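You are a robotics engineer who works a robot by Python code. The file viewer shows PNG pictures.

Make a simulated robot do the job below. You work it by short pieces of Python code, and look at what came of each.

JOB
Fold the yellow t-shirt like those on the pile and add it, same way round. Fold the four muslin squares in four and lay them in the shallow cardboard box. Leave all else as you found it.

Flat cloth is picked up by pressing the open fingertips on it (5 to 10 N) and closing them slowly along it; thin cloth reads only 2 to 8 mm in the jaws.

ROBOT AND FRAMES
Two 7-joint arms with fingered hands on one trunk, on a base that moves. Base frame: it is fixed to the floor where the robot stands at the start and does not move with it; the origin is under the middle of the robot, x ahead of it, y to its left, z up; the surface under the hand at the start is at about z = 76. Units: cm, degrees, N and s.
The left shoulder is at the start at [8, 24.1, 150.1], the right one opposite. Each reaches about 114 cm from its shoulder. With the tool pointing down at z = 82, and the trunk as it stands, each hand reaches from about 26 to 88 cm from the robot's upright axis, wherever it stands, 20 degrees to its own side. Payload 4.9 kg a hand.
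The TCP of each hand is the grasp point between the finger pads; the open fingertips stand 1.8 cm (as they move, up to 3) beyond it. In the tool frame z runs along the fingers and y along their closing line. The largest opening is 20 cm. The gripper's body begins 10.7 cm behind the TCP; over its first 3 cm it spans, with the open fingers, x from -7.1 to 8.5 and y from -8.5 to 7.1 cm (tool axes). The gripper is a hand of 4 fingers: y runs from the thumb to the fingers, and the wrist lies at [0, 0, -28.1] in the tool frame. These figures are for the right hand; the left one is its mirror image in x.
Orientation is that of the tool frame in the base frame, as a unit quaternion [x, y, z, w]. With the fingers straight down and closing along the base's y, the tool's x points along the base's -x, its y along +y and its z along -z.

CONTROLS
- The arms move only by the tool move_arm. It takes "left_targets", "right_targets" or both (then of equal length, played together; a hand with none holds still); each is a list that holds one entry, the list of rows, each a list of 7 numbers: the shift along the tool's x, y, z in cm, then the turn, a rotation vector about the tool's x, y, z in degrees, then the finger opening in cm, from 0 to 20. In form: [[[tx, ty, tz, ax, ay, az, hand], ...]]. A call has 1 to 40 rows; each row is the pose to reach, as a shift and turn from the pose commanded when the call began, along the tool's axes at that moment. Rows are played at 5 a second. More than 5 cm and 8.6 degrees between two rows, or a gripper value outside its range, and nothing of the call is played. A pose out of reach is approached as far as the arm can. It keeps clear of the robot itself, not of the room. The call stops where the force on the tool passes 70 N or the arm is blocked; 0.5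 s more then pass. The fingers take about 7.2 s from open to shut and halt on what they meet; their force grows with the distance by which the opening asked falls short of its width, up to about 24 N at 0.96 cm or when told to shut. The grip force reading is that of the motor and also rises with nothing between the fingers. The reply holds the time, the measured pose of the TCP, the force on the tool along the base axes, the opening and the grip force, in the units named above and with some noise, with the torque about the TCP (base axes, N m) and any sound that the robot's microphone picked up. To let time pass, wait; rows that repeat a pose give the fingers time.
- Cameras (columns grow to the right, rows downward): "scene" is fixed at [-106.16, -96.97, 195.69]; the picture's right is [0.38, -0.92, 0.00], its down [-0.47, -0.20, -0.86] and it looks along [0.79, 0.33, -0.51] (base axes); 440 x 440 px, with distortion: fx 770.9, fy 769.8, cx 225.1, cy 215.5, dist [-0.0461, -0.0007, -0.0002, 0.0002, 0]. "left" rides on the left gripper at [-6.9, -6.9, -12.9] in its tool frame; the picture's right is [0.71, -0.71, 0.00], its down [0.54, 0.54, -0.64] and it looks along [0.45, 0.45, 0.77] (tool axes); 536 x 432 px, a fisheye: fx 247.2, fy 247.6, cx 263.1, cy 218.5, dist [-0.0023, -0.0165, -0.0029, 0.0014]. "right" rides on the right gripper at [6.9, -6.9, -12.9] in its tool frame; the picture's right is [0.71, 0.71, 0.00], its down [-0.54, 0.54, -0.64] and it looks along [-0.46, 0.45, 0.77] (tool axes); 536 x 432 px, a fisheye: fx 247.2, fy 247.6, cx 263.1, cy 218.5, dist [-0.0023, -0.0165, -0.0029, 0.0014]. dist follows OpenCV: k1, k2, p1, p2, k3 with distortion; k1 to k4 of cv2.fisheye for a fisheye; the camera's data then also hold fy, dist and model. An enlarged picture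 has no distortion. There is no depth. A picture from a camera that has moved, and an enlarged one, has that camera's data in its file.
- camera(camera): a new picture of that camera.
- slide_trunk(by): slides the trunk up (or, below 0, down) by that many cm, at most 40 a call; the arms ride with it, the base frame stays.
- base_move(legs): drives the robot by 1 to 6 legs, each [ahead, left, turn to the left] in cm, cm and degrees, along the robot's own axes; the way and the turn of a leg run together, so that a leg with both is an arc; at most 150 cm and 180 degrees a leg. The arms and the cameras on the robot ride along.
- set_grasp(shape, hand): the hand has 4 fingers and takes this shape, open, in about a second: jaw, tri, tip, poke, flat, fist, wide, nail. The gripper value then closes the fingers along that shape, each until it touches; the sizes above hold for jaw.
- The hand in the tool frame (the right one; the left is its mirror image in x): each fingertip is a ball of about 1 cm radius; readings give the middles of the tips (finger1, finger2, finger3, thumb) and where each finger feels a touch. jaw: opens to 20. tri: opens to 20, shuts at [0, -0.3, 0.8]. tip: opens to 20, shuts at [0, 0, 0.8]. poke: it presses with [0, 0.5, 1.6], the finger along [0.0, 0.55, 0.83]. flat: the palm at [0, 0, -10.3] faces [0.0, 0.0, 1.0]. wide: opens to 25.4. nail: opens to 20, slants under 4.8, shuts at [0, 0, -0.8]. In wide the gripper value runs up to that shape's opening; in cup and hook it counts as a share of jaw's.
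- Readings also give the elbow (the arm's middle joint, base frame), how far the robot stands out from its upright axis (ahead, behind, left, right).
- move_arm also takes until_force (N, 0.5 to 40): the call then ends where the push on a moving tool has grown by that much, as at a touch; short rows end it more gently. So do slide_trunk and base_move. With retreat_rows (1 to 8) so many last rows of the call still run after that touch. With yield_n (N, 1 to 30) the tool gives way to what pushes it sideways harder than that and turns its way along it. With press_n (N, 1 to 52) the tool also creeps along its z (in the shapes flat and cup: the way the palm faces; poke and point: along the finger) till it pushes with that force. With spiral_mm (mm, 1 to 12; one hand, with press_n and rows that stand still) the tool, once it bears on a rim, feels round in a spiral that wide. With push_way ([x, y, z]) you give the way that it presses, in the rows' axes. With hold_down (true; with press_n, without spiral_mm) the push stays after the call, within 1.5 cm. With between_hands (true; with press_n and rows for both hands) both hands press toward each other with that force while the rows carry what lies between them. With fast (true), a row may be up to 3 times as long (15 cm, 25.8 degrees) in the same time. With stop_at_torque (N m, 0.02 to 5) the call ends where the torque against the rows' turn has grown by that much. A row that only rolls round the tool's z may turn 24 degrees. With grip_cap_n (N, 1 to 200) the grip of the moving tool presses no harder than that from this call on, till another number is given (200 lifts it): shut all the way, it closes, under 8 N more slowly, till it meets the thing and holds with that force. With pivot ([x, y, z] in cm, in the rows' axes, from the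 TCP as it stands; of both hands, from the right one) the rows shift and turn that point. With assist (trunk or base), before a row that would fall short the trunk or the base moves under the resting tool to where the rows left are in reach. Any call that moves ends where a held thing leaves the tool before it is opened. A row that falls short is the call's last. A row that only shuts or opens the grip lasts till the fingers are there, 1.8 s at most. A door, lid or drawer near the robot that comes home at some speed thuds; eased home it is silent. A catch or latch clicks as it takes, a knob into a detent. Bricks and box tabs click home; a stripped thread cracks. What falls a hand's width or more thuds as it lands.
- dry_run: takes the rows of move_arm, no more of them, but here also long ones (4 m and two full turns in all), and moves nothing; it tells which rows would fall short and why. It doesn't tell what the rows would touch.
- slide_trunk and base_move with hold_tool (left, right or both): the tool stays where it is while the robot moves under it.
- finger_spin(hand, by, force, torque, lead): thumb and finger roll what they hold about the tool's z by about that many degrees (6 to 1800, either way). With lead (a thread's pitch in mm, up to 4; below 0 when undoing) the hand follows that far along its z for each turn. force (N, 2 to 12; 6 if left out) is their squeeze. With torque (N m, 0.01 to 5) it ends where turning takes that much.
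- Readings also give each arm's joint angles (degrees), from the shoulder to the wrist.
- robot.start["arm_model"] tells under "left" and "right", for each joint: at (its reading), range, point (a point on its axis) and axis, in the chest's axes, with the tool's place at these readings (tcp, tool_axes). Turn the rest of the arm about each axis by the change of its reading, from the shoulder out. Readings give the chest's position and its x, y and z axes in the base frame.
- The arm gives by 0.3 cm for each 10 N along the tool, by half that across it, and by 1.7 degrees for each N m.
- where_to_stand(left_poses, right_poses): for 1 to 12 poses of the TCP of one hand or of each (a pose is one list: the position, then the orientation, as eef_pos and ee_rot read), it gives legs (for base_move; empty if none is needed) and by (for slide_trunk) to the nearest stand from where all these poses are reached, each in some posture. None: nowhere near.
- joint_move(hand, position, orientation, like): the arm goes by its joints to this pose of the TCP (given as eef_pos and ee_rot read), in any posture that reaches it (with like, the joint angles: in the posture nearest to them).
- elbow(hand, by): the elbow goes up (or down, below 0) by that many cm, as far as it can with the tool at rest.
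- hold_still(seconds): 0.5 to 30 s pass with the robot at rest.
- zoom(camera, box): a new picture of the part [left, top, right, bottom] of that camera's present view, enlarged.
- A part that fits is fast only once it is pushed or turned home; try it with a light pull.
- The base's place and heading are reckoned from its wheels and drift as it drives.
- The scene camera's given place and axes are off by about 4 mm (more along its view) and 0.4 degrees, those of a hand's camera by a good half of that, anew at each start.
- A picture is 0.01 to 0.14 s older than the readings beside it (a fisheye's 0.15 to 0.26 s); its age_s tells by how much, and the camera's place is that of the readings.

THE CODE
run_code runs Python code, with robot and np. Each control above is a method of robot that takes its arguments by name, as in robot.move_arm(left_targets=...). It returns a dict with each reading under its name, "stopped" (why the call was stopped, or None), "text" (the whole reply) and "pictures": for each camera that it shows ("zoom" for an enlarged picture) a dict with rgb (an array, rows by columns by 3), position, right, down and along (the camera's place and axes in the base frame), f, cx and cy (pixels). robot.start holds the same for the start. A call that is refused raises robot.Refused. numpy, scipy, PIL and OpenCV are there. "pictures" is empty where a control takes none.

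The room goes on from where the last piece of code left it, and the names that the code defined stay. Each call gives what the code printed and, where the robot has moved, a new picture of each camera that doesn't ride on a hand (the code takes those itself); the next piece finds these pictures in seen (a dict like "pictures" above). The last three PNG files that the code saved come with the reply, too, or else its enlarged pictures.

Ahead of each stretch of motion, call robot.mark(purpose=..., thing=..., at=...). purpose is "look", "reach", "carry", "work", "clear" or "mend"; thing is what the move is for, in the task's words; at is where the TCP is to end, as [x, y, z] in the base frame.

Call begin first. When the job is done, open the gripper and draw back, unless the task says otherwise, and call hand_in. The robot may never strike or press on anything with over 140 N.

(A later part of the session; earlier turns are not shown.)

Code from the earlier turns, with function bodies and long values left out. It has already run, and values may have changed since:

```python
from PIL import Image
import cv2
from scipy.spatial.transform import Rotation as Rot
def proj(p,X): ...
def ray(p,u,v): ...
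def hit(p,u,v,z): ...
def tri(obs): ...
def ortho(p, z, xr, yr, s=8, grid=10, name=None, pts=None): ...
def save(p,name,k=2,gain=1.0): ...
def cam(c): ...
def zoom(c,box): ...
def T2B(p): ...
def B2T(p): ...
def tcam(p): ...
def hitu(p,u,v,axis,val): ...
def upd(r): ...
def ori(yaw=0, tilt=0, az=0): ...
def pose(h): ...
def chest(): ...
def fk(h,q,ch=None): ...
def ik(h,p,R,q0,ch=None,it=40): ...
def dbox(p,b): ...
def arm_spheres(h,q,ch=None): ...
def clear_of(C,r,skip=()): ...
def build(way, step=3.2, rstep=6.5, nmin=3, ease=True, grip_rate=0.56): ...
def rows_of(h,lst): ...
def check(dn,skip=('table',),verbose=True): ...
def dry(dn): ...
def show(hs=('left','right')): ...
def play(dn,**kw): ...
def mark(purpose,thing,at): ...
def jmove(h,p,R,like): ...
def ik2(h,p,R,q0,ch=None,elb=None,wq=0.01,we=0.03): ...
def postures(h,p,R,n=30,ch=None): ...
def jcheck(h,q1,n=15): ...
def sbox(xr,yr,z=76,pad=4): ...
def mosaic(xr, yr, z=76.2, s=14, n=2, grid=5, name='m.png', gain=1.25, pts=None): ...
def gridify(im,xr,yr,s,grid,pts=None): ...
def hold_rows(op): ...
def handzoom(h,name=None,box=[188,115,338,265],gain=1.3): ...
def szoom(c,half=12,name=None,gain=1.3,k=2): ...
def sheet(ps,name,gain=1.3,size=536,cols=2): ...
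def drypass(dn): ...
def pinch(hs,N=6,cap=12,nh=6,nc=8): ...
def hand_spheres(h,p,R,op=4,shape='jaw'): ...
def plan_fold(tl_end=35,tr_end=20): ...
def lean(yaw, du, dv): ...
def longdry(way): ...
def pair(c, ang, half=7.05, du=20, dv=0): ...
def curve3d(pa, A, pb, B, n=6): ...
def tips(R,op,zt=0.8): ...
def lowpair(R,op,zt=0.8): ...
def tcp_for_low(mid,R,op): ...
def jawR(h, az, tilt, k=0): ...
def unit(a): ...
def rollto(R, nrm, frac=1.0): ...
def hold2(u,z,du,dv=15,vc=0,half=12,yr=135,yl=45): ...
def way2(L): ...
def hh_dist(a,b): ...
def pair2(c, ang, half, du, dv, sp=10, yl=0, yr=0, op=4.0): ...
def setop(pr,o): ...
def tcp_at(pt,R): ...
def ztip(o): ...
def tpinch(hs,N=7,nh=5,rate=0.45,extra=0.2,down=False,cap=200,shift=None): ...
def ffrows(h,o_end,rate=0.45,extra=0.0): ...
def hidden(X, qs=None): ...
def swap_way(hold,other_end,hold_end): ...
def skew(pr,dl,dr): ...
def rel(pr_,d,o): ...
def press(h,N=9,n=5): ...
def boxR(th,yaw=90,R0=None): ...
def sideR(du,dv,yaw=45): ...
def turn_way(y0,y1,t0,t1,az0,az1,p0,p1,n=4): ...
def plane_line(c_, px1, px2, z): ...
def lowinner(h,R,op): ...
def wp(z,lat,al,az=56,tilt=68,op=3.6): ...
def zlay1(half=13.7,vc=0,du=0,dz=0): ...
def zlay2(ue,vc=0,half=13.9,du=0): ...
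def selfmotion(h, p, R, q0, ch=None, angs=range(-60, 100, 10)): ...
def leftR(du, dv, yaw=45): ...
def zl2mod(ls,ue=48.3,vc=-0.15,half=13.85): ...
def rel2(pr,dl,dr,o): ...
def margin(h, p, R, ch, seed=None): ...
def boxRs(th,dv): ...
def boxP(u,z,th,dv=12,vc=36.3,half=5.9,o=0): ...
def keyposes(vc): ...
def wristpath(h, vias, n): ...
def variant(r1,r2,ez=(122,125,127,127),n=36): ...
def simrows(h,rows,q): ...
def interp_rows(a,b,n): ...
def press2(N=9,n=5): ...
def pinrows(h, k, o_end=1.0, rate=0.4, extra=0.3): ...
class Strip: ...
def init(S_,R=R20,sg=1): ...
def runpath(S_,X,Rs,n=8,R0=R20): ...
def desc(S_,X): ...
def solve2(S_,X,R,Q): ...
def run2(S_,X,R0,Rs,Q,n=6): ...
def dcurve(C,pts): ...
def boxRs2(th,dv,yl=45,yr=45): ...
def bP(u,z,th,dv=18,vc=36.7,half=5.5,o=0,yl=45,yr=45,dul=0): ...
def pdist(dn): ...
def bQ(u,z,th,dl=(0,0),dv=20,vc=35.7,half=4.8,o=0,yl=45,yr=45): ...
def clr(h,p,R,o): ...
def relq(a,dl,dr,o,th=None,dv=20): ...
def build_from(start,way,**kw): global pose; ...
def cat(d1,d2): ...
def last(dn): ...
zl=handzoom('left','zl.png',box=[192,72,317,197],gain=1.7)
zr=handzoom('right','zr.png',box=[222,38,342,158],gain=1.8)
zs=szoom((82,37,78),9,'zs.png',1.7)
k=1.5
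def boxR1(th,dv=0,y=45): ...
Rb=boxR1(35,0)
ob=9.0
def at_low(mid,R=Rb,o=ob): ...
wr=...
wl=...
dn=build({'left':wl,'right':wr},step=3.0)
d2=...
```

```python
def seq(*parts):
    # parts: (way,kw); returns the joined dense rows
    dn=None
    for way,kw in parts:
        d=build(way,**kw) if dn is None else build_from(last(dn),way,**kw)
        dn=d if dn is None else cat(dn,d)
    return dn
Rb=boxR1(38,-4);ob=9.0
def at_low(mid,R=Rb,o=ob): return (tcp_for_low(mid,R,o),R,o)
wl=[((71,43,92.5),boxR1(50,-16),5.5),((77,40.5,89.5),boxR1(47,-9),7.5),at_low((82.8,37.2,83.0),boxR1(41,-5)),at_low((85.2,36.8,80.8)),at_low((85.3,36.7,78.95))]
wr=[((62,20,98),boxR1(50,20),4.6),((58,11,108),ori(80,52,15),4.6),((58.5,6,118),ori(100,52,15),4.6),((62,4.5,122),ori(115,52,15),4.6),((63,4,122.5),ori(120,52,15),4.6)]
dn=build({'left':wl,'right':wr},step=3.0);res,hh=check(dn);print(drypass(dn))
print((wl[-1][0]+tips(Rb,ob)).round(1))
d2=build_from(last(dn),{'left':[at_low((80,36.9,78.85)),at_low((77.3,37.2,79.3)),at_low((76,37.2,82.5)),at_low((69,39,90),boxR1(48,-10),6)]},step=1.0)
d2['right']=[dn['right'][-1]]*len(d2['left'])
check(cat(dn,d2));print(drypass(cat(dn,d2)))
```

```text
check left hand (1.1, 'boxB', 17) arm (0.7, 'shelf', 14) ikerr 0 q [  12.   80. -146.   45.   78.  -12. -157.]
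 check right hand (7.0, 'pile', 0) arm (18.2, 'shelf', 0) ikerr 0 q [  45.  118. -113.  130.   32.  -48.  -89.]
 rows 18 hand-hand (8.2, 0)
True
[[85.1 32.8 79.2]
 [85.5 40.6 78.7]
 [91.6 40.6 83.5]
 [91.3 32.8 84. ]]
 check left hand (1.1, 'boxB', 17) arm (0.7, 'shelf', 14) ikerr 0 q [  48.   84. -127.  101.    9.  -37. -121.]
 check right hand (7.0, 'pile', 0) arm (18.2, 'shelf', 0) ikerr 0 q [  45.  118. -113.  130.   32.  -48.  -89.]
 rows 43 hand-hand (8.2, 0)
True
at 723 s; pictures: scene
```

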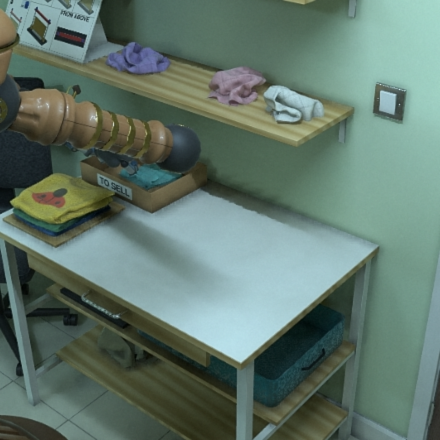

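```python
def RB(th,az=-8): return ori(45+az,th,az)
Rb=RB(40);ob=9.0
def at_low(mid,R=Rb,o=ob): return (tcp_for_low(mid,R,o),R,o)
wl=[((71,43,92.3),boxR1(51,-16),5.5),((77,40.5,88.5),RB(52,-14),7.5),at_low((82.6,37.2,82.0),RB(48,-10)),at_low((85.0,36.8,80.7),RB(43)),at_low((85.4,36.7,78.9))]
dn=build({'left':wl,'right':wr},step=3.0);res,hh=check(dn)
print((wl[-1][0]+tips(Rb,ob)).round(1))
if res['left'][1][0]>1.5 and res['left'][0][0]>0.7 and drypass(dn):
    mark('mend','teal muslin square',wl[-1][0]);play(dn);show()
    pL=tcam(cam('left'));save(pL,'L.png',1.6,1.6);zs=szoom((82,37,79),10,'zs.png',1.8)
```

```text
check left hand (1.0, 'boxB', 17) arm (2.4, 'shelf', 16) ikerr 0 q [  13.   80. -146.   47.   65.  -11. -152.]
 check right hand (7.0, 'pile', 0) arm (18.2, 'shelf', 0) ikerr 0 q [  45.  118. -113.  130.   32.  -48.  -89.]
 rows 18 hand-hand (8.2, 0)
[[84.9 32.8 78.9]
 [85.9 40.6 78.9]
 [91.8 39.7 83.9]
 [90.8 32.  83.9]]
 left: p[88.14 36.14 82.05] z[ 0.64 -0.09 -0.76] y[-0.43  0.78 -0.46] open 8.94 grip 0.0 F[-2.5  2.9  1.1] elbow[ 40.  48. 132.] q[  14   80 -145   48   59  -11 -147]
 right: p[ 62.97   3.85 122.33] z[ 0.76  0.21 -0.61] y[-0.51 -0.4  -0.76] open 4.56 grip 0.1 F[ 3.  -0.2  3.2] elbow[ 29. -38. 156.] q[  49  109 -106  130   35  -54 -100]
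 t 728.2 stopped None
at 728 s; pictures: scene, L.png, zs.png
```

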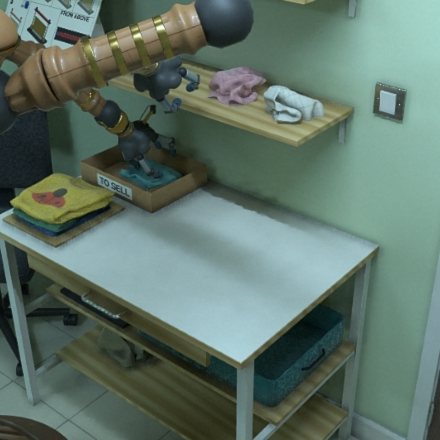

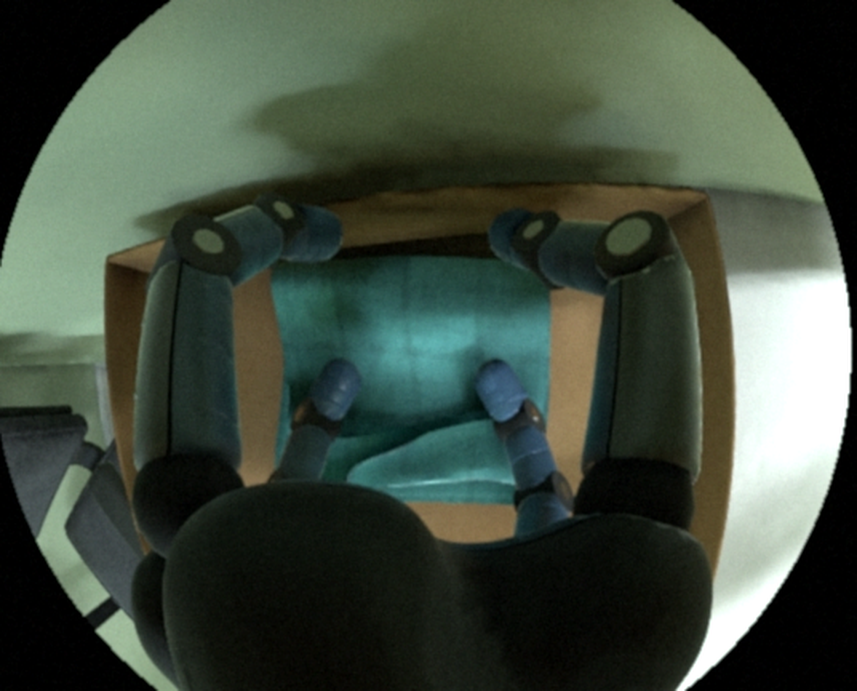

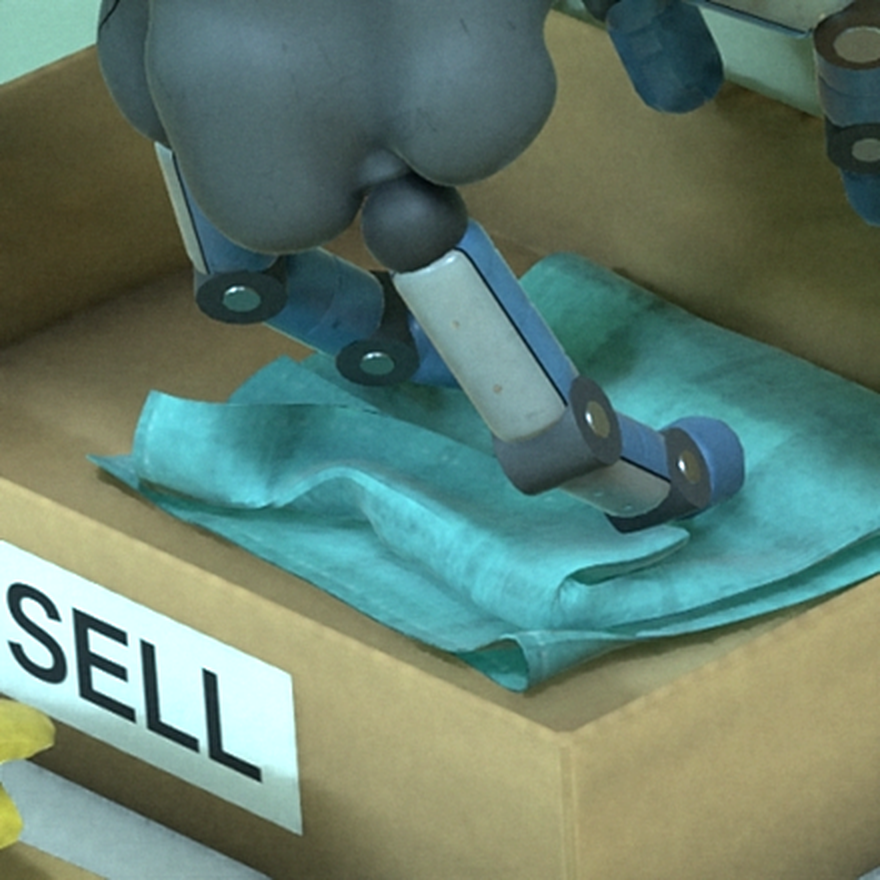

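```python
d2=build({'left':[at_low((81,37.2,78.75),RB(37)),at_low((78.0,37.7,79.0),RB(34)),at_low((76.3,37.9,80.0),RB(33)),at_low((76.0,38,82.8),RB(35))]},step=0.8)
res,hh=check(d2)
if res['left'][1][0]>1.2 and res['left'][0][0]>0.7 and drypass(d2):
    mark('mend','teal muslin square',d2['left'][-1][0]);play(d2);upd(robot.hold_still(seconds=0.5));show(['left'])
    pL=tcam(cam('left'));save(pL,'L.png',1.6,1.6);zs=szoom((82,37,79),10,'zs.png',1.8)
```

```text
check left hand (1.0, 'boxF', 13) arm (2.5, 'shelf', 0) ikerr 0 q [  26.   89. -139.   75.   47.  -23. -139.]
 rows 18 hand-hand (28.9, 0)
 left: p[78.41 37.64 85.76] z[ 0.56 -0.08 -0.82] y[-0.48  0.78 -0.4 ] open 8.94 grip 0.1 F[-2.   2.3 -0.4] elbow[ 38.  58. 137.] q[  29   87 -134   76   47  -26 -144]
 t 732.9 stopped None
at 733 s; pictures: scene, L.png, zs.png
```

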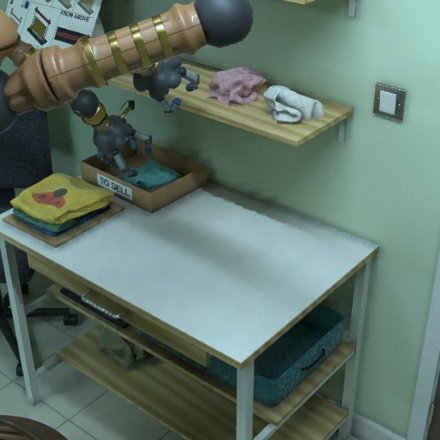

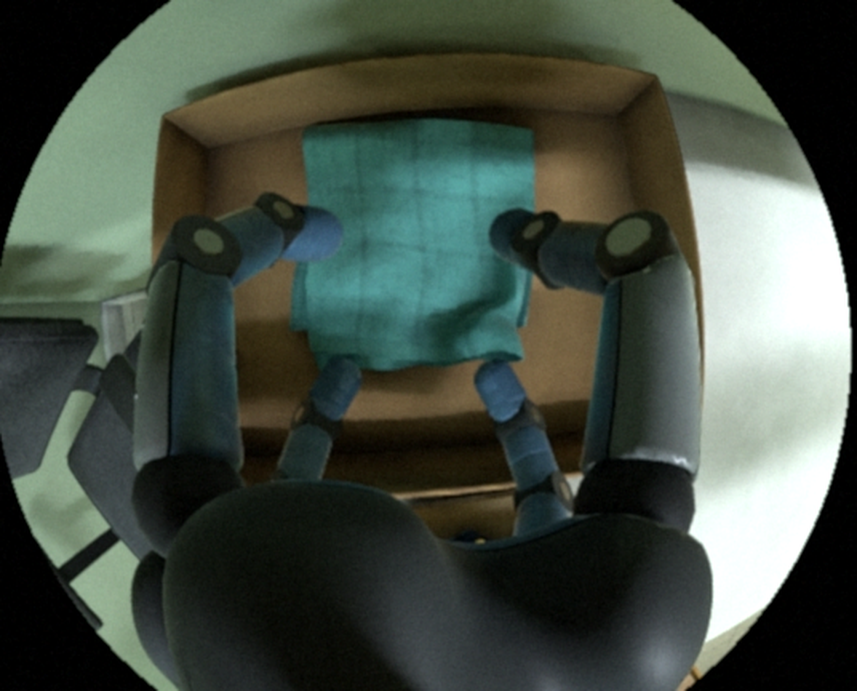

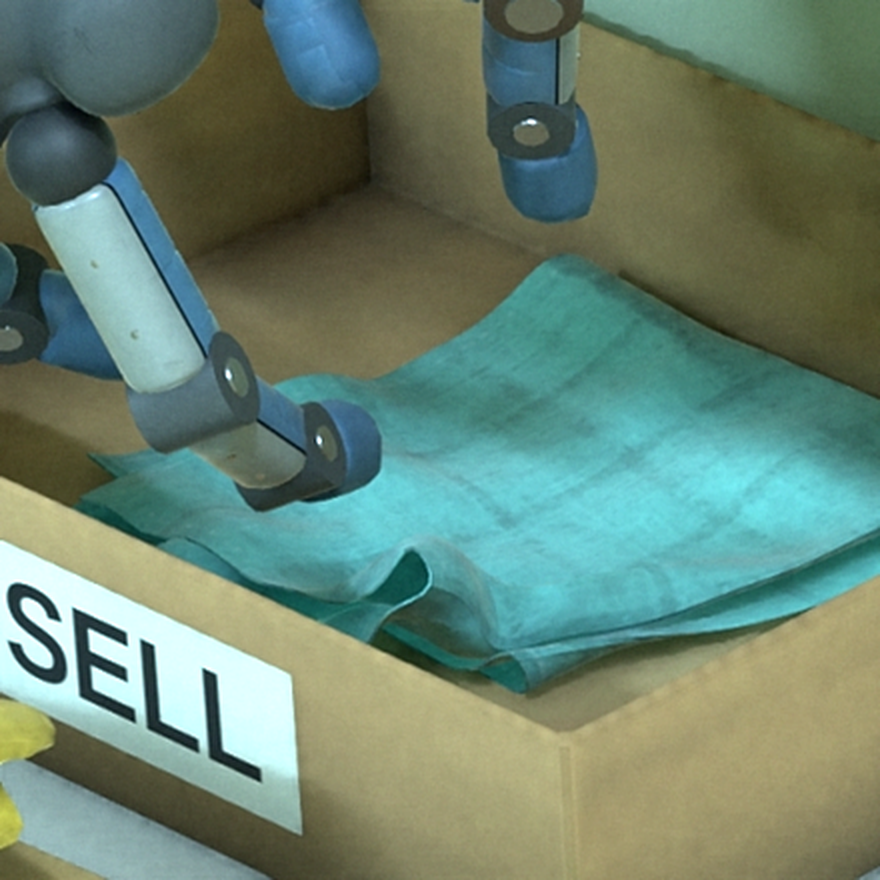

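```python
def topview(p,xr,yr,z,s=30,name='t.png',gain=1.6,grid=5):
    xs=np.arange(xr[1],xr[0],-1/s);ys=np.arange(yr[1],yr[0],-1/s);Y,X=np.meshgrid(ys,xs)
    uv=proj(p,np.stack([X.ravel(),Y.ravel(),np.full(X.size,z)],1)).astype(np.float32)
    im=cv2.remap(np.ascontiguousarray(p['rgb']),uv[:,0].reshape(X.shape),uv[:,1].reshape(X.shape),cv2.INTER_CUBIC)
    im=np.clip(im*gain,0,255).astype(np.uint8);Image.fromarray(gridify(im,xr,yr,s,grid,None)).save(name)
zl=handzoom('left',None,box=[150,55,360,265])
topview(zl,(71,96),(24,50),77.2,name='t.png',gain=2.2)
print('M',tri([(pL,523/1.6,358/1.6),(zs,412/2,550/2)]))
```

```text
M (array([75.91, 32.16, 80.44]), [0.02, 0.02])
at 733 s; pictures: t.png
```

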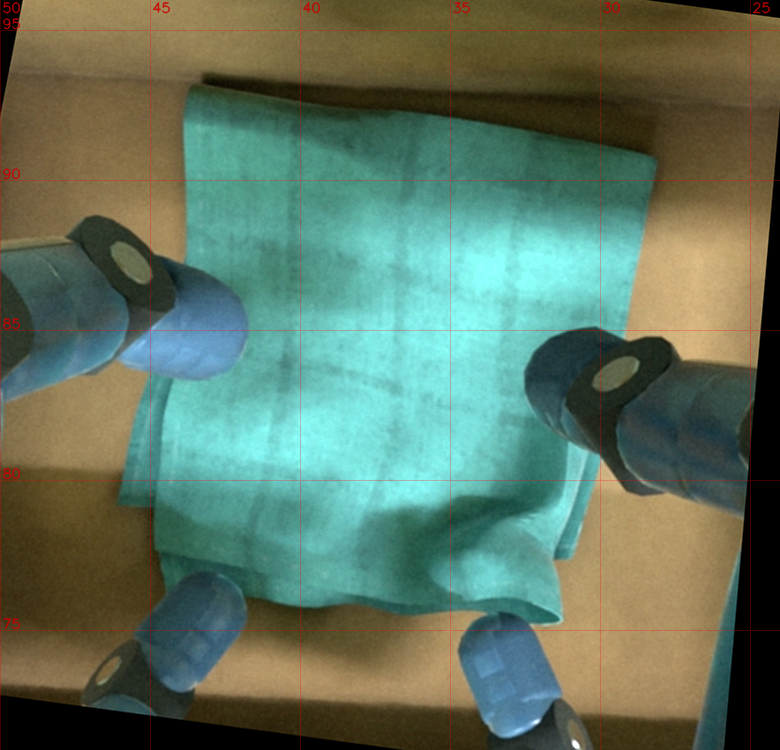

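```python
d2=build({'left':[at_low((77.6,36.6,82.3),RB(31)),at_low((77.3,36.2,79.5),RB(28)),at_low((77.0,36.2,78.2),RB(28))]},step=1.0)
d3=build_from(last(d2),{'left':[at_low((76.5,36.4,80.5),RB(29)),at_low((75.8,37,83.5),RB(35))]},step=1.2)
d2=cat(d2,d3);res,hh=check(d2)
if res['left'][1][0]>1.2 and res['left'][0][0]>0.7 and drypass(d2):
    mark('mend','teal muslin square',d2['left'][-1][0]);play(d2);upd(robot.hold_still(seconds=0.5));show(['left'])
    pL=tcam(cam('left'));save(pL,'L.png',1.6,1.6);zs=szoom((82,37,79),10,'zs.png',1.8)
```

```text
check left hand (1.2, 'shelf', 3) arm (1.4, 'shelf', 3) ikerr 0 q [  26.   88. -137.   76.   47.  -26. -141.]
 rows 16 hand-hand (28.1, 4)
 left: p[78.55 36.71 86.4 ] z[ 0.57 -0.08 -0.82] y[-0.47  0.78 -0.41] open 8.94 grip 0.0 F[-1.8  2.   0.1] elbow[ 37.  59. 136.] q[  30   85 -130   77   47  -29 -148]
 t 737.0 stopped None
at 737 s; pictures: scene, L.png, zs.png
```

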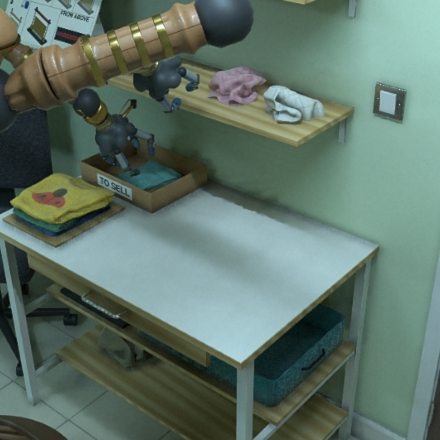

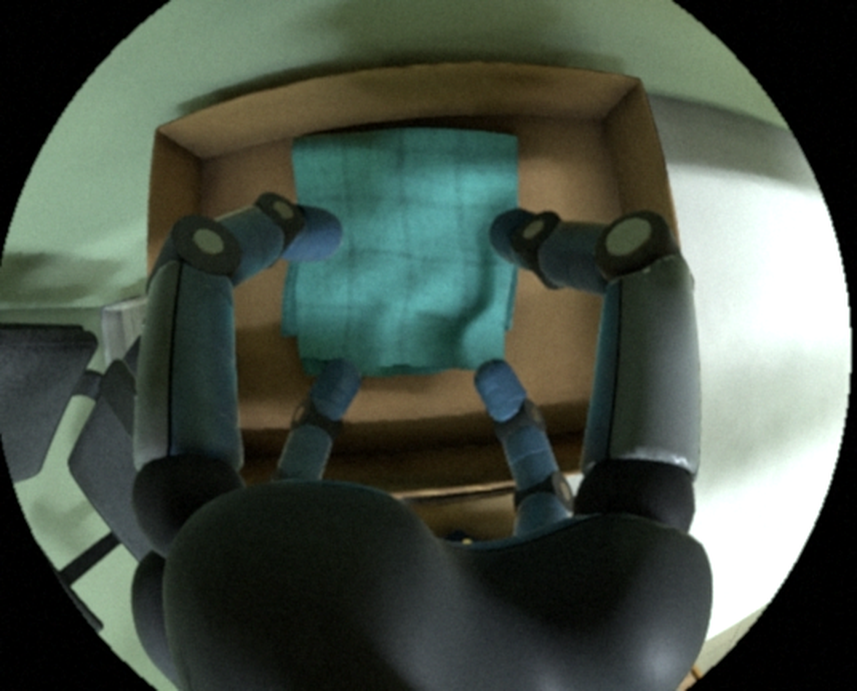

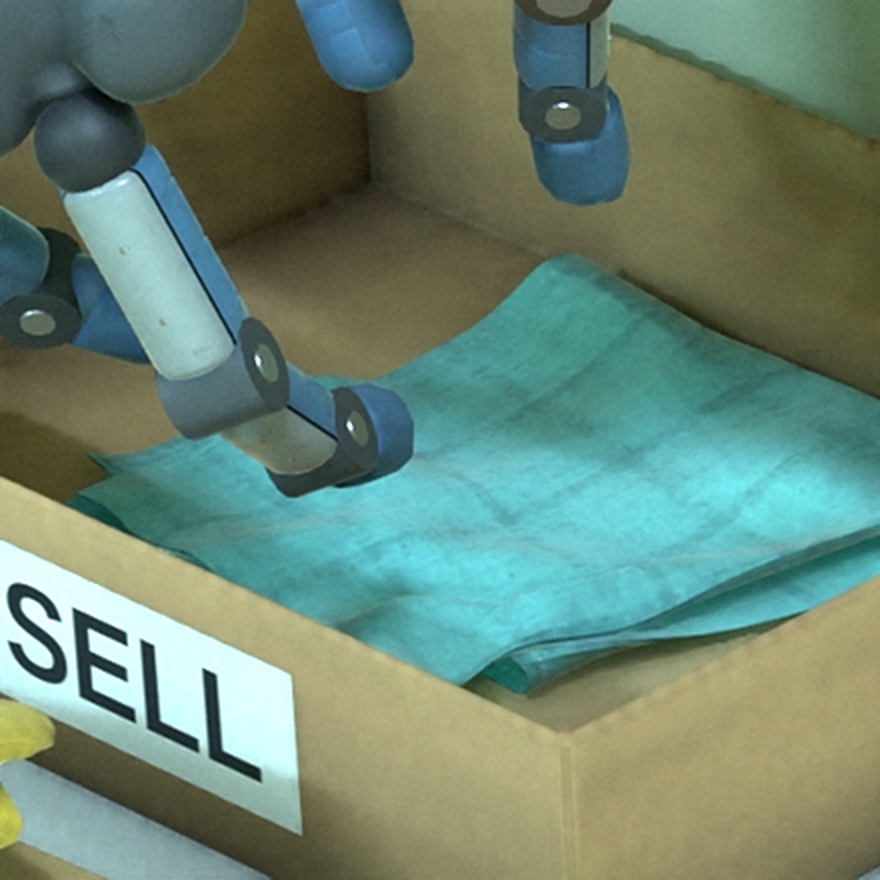

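```python
zl=handzoom('left',None,box=[150,55,360,265])
topview(zl,(71,96),(24,50),77.2,name='t.png',gain=2.2)
pR=tcam(cam('right'));save(pR,'R.png',1.6,1.2)
print(proj(pR,[(77,7,116)]))
```

```text
[[251.07202245  98.44038083]]
at 737 s; pictures: t.png, R.png
```

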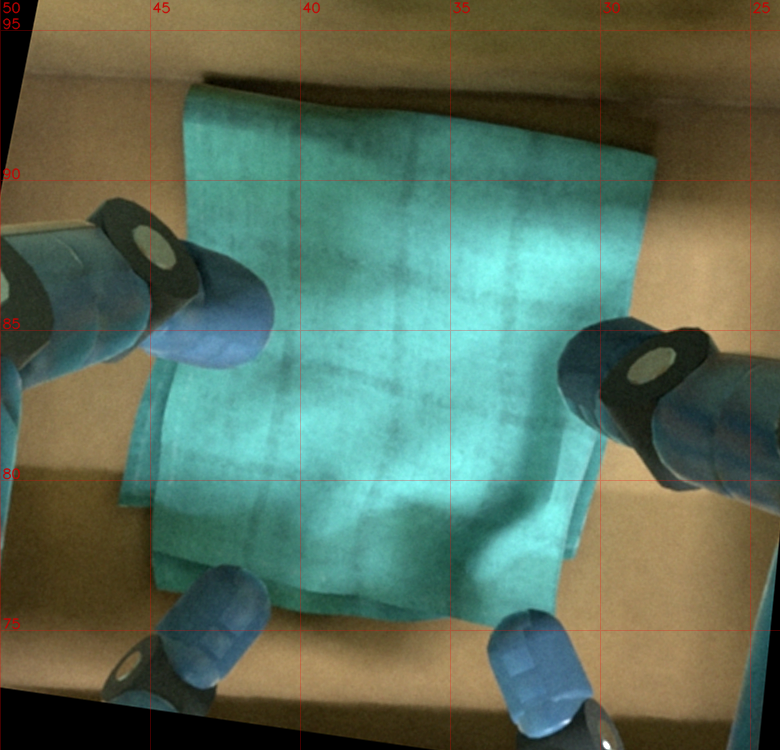

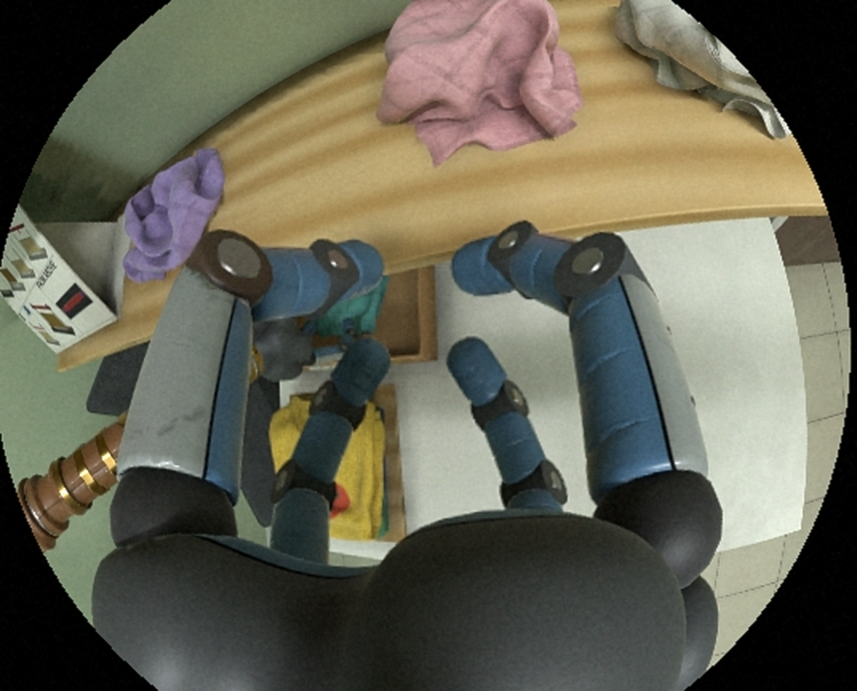

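```python
zr=handzoom('right','zr.png',box=[235,30,345,140],gain=1.3)
zk=szoom((78,4,116),7,'zk.png',1.4)
```

```text
at 737 s; pictures: zr.png, zk.png
```

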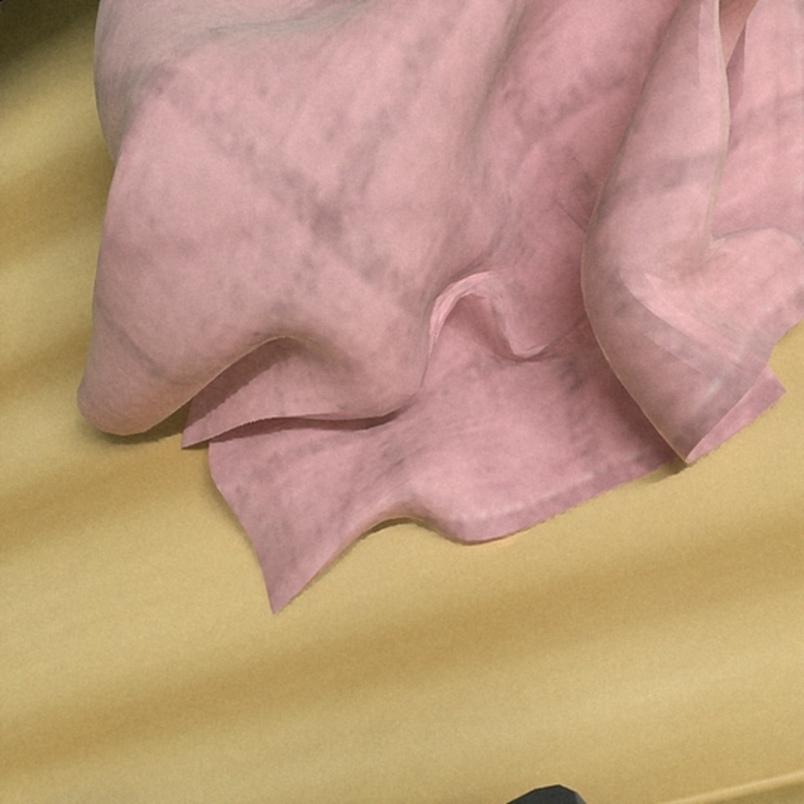

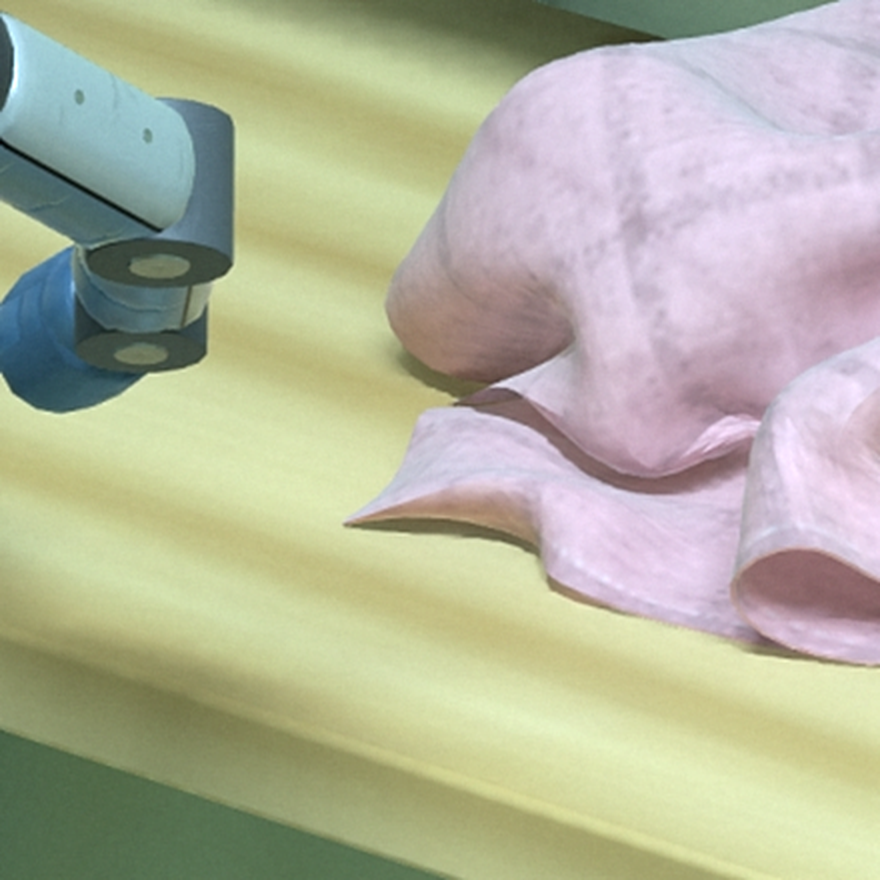

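```python
k=1.5
print('c1',tri([(zr,275/k,613/k),(zk,344/2,525/2)]))
print('c2',tri([(zr,183/k,447/k),(zk,455/2,403/2)]))
print('hemL',tri([(zr,210/k,470/k),(zk,423/2,412/2)]))
print('hemF',tri([(zr,470/k,542/k),(zk,548/2,580/2)]))
for uv in [(330,555),(400,518),(560,515),(690,455),(240,530)]: print(uv,hit(zr,uv[0]/k,uv[1]/k,115.4).round(1))
topview(zr,(72,86),(-2,12),115.5,s=55,gain=1.3,grid=1)
```

```text
c1 (array([ 76.17,   4.87, 114.9 ]), [0.17, 0.17])
c2 (array([ 81.25,   6.8 , 114.86]), [0.21, 0.21])
hemL (array([ 79.63,   5.97, 115.49]), [0.07, 0.07])
hemF (array([ 76.07,   0.55, 115.1 ]), [0.14, 0.14])
(330, 555) [ 76.5   3.5 115.4]
(400, 518) [ 76.8   1.9 115.4]
(560, 515) [ 75.6  -1.2 115.4]
(690, 455) [ 75.9  -3.6 115.4]
(240, 530) [ 77.9   5.4 115.4]
at 737 s; pictures: t.png
```

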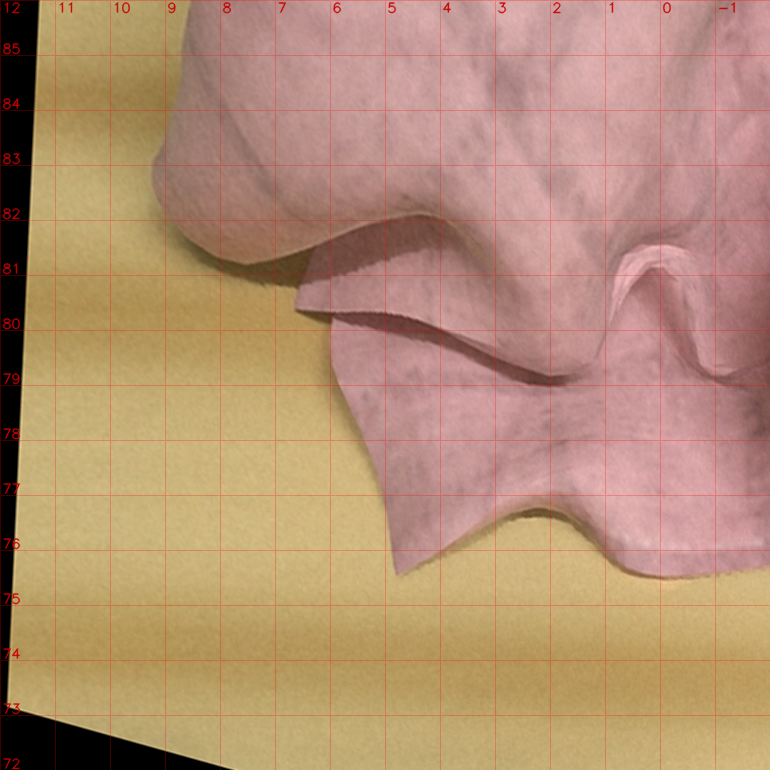

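```python
Rg=jawR('right',8,45,1);og=4.2;mid=np.array([77.35,3.2,116.3])
wr=[((69,3.6,122.3),jawR('right',12,48,0.6),og),(tcp_for_low(mid+[-1.2,0,2.3],Rg,og),Rg,og),(tcp_for_low(mid,Rg,og),Rg,og)]
wl=[((67,37,94),RB(48,-15),7),((56,30,101),ori(40,58,-35),5),((50,24,102),ori(45,64,-50),4.4)]
print(Rg.apply([6.9,-6.9,-12.9]).round(1),(wr[-1][0]+tips(Rg,og)).round(1))
dn=build({'left':wl,'right':wr},step=3.0);res,hh=check(dn);print(drypass(dn))
for a in (-50,): print([ (k_,jawR('left',a,68,k_).apply([-6.9,-6.9,-12.9]).round(1)) for k_ in (-1,0,1)])
```

```text
[-15.9  -2.2   2.2] [[ 77.    5.4 116.3]
 [ 80.1   5.8 119.4]
 [ 80.7   1.5 119.4]
 [ 77.7   1.  116.3]]
 check left hand (2.5, 'boxF', 6) arm (4.0, 'shelf', 0) ikerr 0 q [  72.   70. -123.  127.   11.  -20. -128.]
 check right hand (0.3, 'shelf', 28) arm (9.4, 'upshelf', 25) ikerr 0 q [ 37.  64. -71. 100.  34. -79.  -1.]
 rows 29 hand-hand (25.9, 28)
True
[(-1, array([-5.3,  6.4, 13.9])), (0, array([-0.2, 15.4,  4.8])), (1, array([-10. ,  12. ,  -4.2]))]
at 737 s; pictures: scene
```

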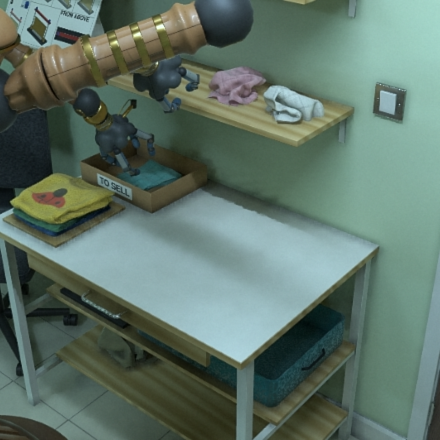

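```python
Rg=jawR('right',8,45,0);og=4.2;mid=np.array([77.35,3.2,116.35])
wr=[((70,3.4,122.3),jawR('right',10,47,-0.2),og),(tcp_for_low(mid+[-1.2,0,2.3],Rg,og),Rg,og),(tcp_for_low(mid,Rg,og),Rg,og)]
wl=[((64,35,96),RB(50,-18),6.5),((54,28,101.5),ori(40,60,-40),5),((50,24,102),ori(45,64,-50),4.4)]
dn=build({'left':wl,'right':wr},step=2.6);res,hh=check(dn)
if res['left'][0][0]>1.5 and drypass(dn):
    mark('reach','pink muslin square',wr[-1][0]);play(dn);show()
    zr=handzoom('right','zr.png',gain=1.3);zk=szoom((78,4,116),7,'zk.png',1.4)
```

```text
check left hand (2.8, 'boxF', 0) arm (4.8, 'shelf', 0) ikerr 0 q [  72.   70. -124.  127.    9.  -20. -126.]
 check right hand (0.3, 'shelf', 16) arm (9.4, 'upshelf', 14) ikerr 0 q [ 40.  90. -96. 100.  48. -60. -69.]
 rows 17 hand-hand (26.3, 11)
 left: p[ 49.96  23.92 101.91] z[ 0.58 -0.69 -0.44] y[-0.35  0.28 -0.9 ] open 4.5 grip 0.1 F[-1.2  2.9 -1.3] elbow[ 13.  78. 126.] q[  72   71 -124  127    8  -20 -125]
 right: p[ 78.3    3.28 118.54] z[ 0.7   0.1  -0.71] y[-0.59  0.63 -0.5 ] open 4.23 grip 0.1 F[-0.4 -1.4  1.5] elbow[ 35. -34. 143.] q[ 39  90 -95 101  48 -61 -68]
 t 741.6 stopped None
at 742 s; pictures: scene, zr.png, zk.png
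```

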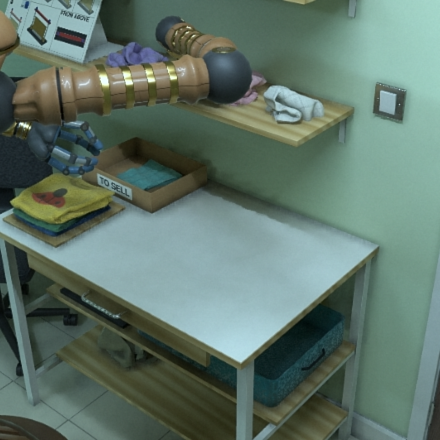

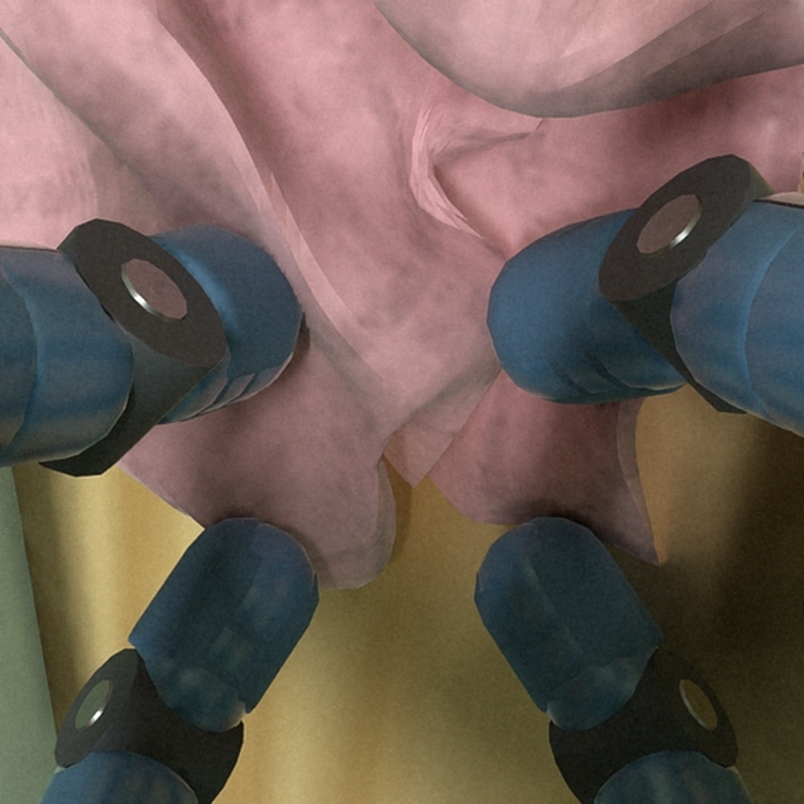

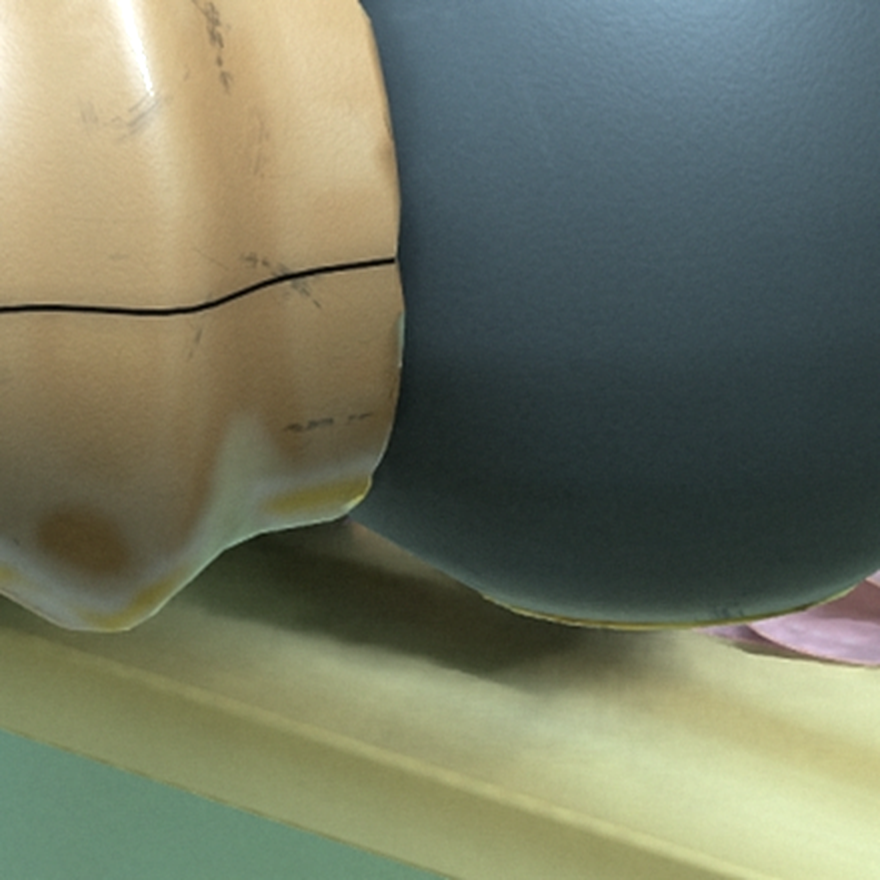

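```python
mark('reach','pink muslin square',pose('right')[0])
press('right',10,4)
rows=ffrows('right',1.3,rate=0.4,extra=0.2);rows+=[(rows[-1][0],rows[-1][1],0)]*2
play({'right':rows});show(['right'])
zr=handzoom('right','zr.png',gain=1.4)
```

```text
right: p[ 78.25   3.26 118.07] z[ 0.7   0.1  -0.71] y[-0.6   0.63 -0.5 ] open 4.26 grip 0.0 F[ 0.3 -3.   6.6] elbow[ 35. -34. 142.] q[ 39  90 -96 101  48 -61 -68]
 t 742.9 stopped None
  tips [[77.59, 0.94, 116.11], [77.04, 5.26, 116.12], [80.03, 5.73, 119.0], [80.67, 1.39, 119.03]]
 right: p[ 77.58   3.15 117.05] z[ 0.7   0.1  -0.71] y[-0.6   0.63 -0.5 ] open 2.49 grip 23.8 F[ 1.6 -2.5  5.2] elbow[ 35. -34. 142.] q[ 40  89 -96 102  47 -61 -68]
 t 745.4 stopped None
at 746 s; pictures: scene, zr.png
```

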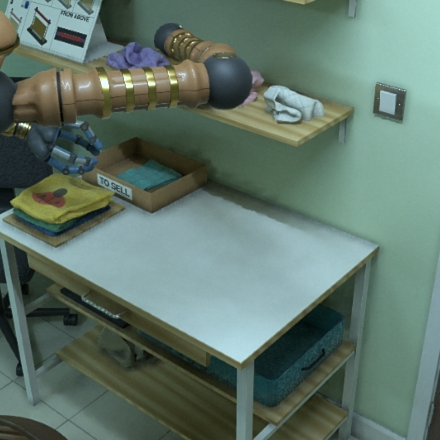

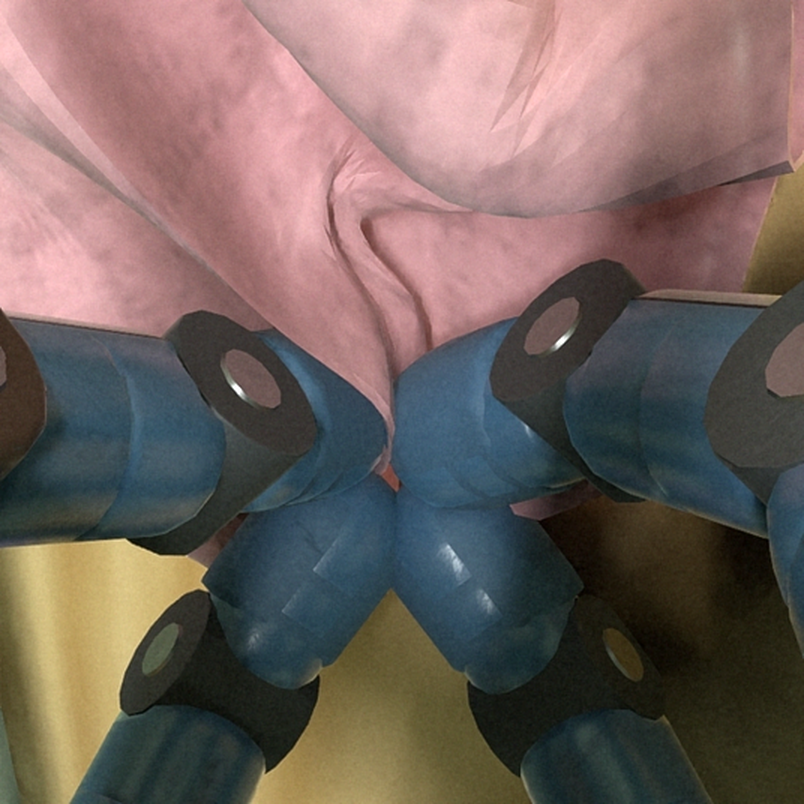

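```python
p,R=pose('right')
dn=build({'right':[(p+[-1,0,4],R,0),(p+[-5,-0.5,9],R,0)]},step=2.0);res,hh=check(dn)
if drypass(dn):
    mark('carry','pink muslin square',dn['right'][-1][0]);play(dn);show(['right'])
    zr=handzoom('right','zr.png',gain=1.4);pR=tcam(cam('right'));save(pR,'R.png',1.6,1.2);pL=tcam(cam('left'));save(pL,'L.png',1.6,1.2)
```

```text
check right hand (1.2, 'shelf', 0) arm (10.0, 'upshelf', 2) ikerr 0 q [ 44.  96. -90. 111.  54. -67. -67.]
 rows 8 hand-hand (26.2, 0)
 right: p[ 72.55   2.65 125.92] z[ 0.7   0.1  -0.71] y[-0.59  0.63 -0.5 ] open 2.04 grip 10.9 F[ 1.7 -3.6  3.5] elbow[ 33. -37. 147.] q[ 44  96 -90 112  54 -67 -66]
 t 747.5 stopped None
at 748 s; pictures: scene, zr.png, R.png, L.png
```

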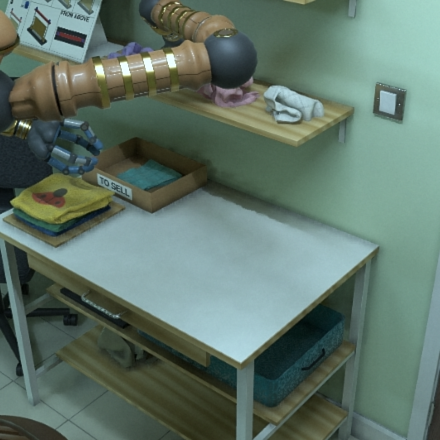

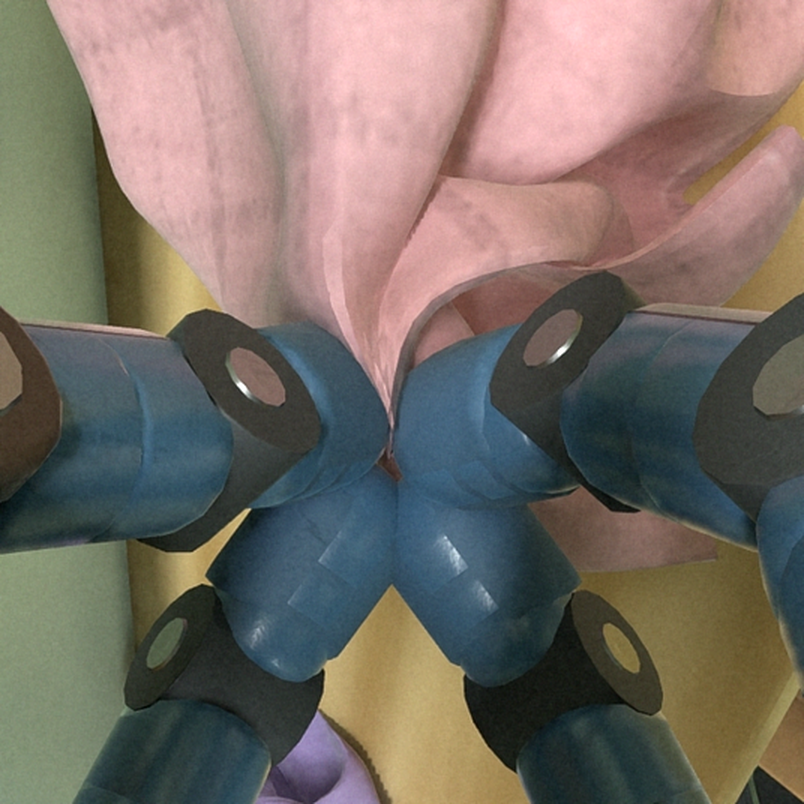

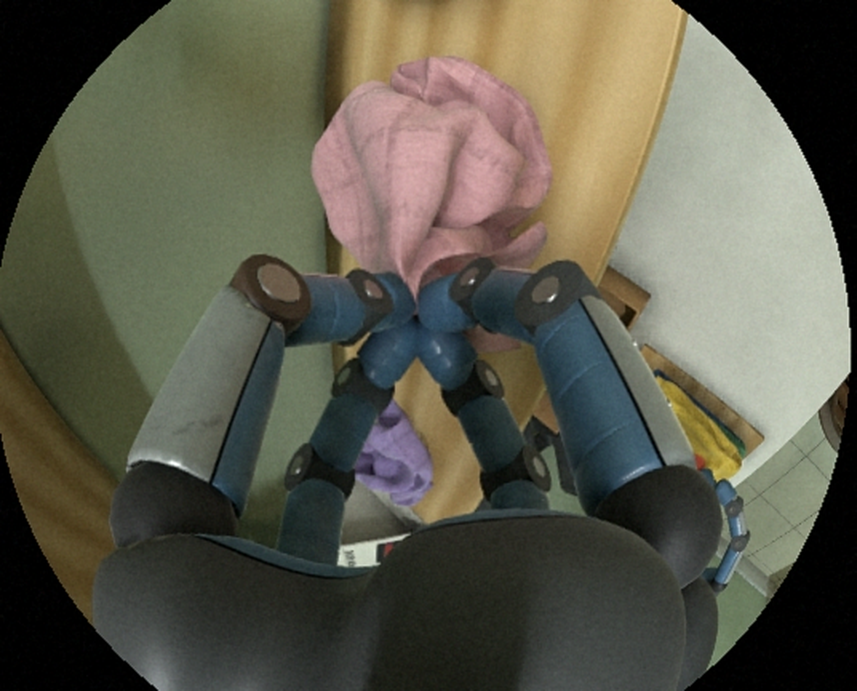

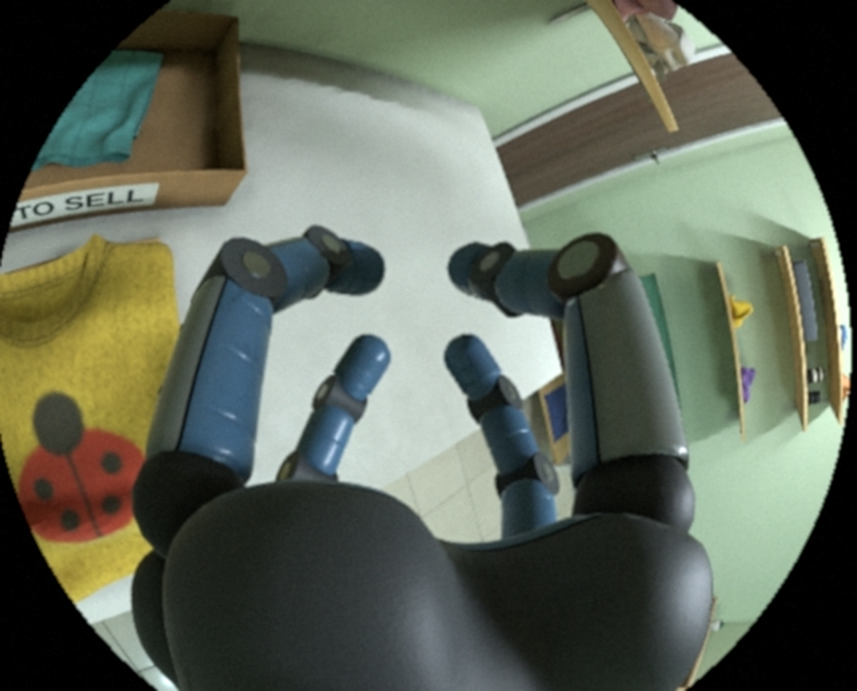

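```python
p,R=pose('right')
dn=build({'right':[((66,2,130),R,0),((58,1,129),R,0),((52,0,125),R,0)]},step=2.0);res,hh=check(dn)
if drypass(dn):
    mark('carry','pink muslin square',dn['right'][-1][0]);play(dn);upd(robot.hold_still(seconds=1.5));show(['right'])
    pR=tcam(cam('right'));save(pR,'R.png',1.6,1.2);pL=tcam(cam('left'));save(pL,'L.png',1.6,1.2);zs=szoom((53,0,106),22,'zs.png')
```

```text
check right hand (6.3, 'upshelf', 1) arm (13.9, 'upshelf', 0) ikerr 0 q [ 58.  96. -89. 144.  49. -78. -51.]
 rows 14 hand-hand (24.7, 13)
 right: p[5.2000e+01 5.0000e-02 1.2501e+02] z[ 0.7   0.1  -0.71] y[-0.6   0.63 -0.5 ] open 2.04 grip 10.7 F[ 1.5 -1.9  1.6] elbow[ 26. -44. 148.] q[ 57  96 -89 144  49 -79 -50]
 t 753.5 stopped None
at 756 s; pictures: scene, R.png, L.png, zs.png
```

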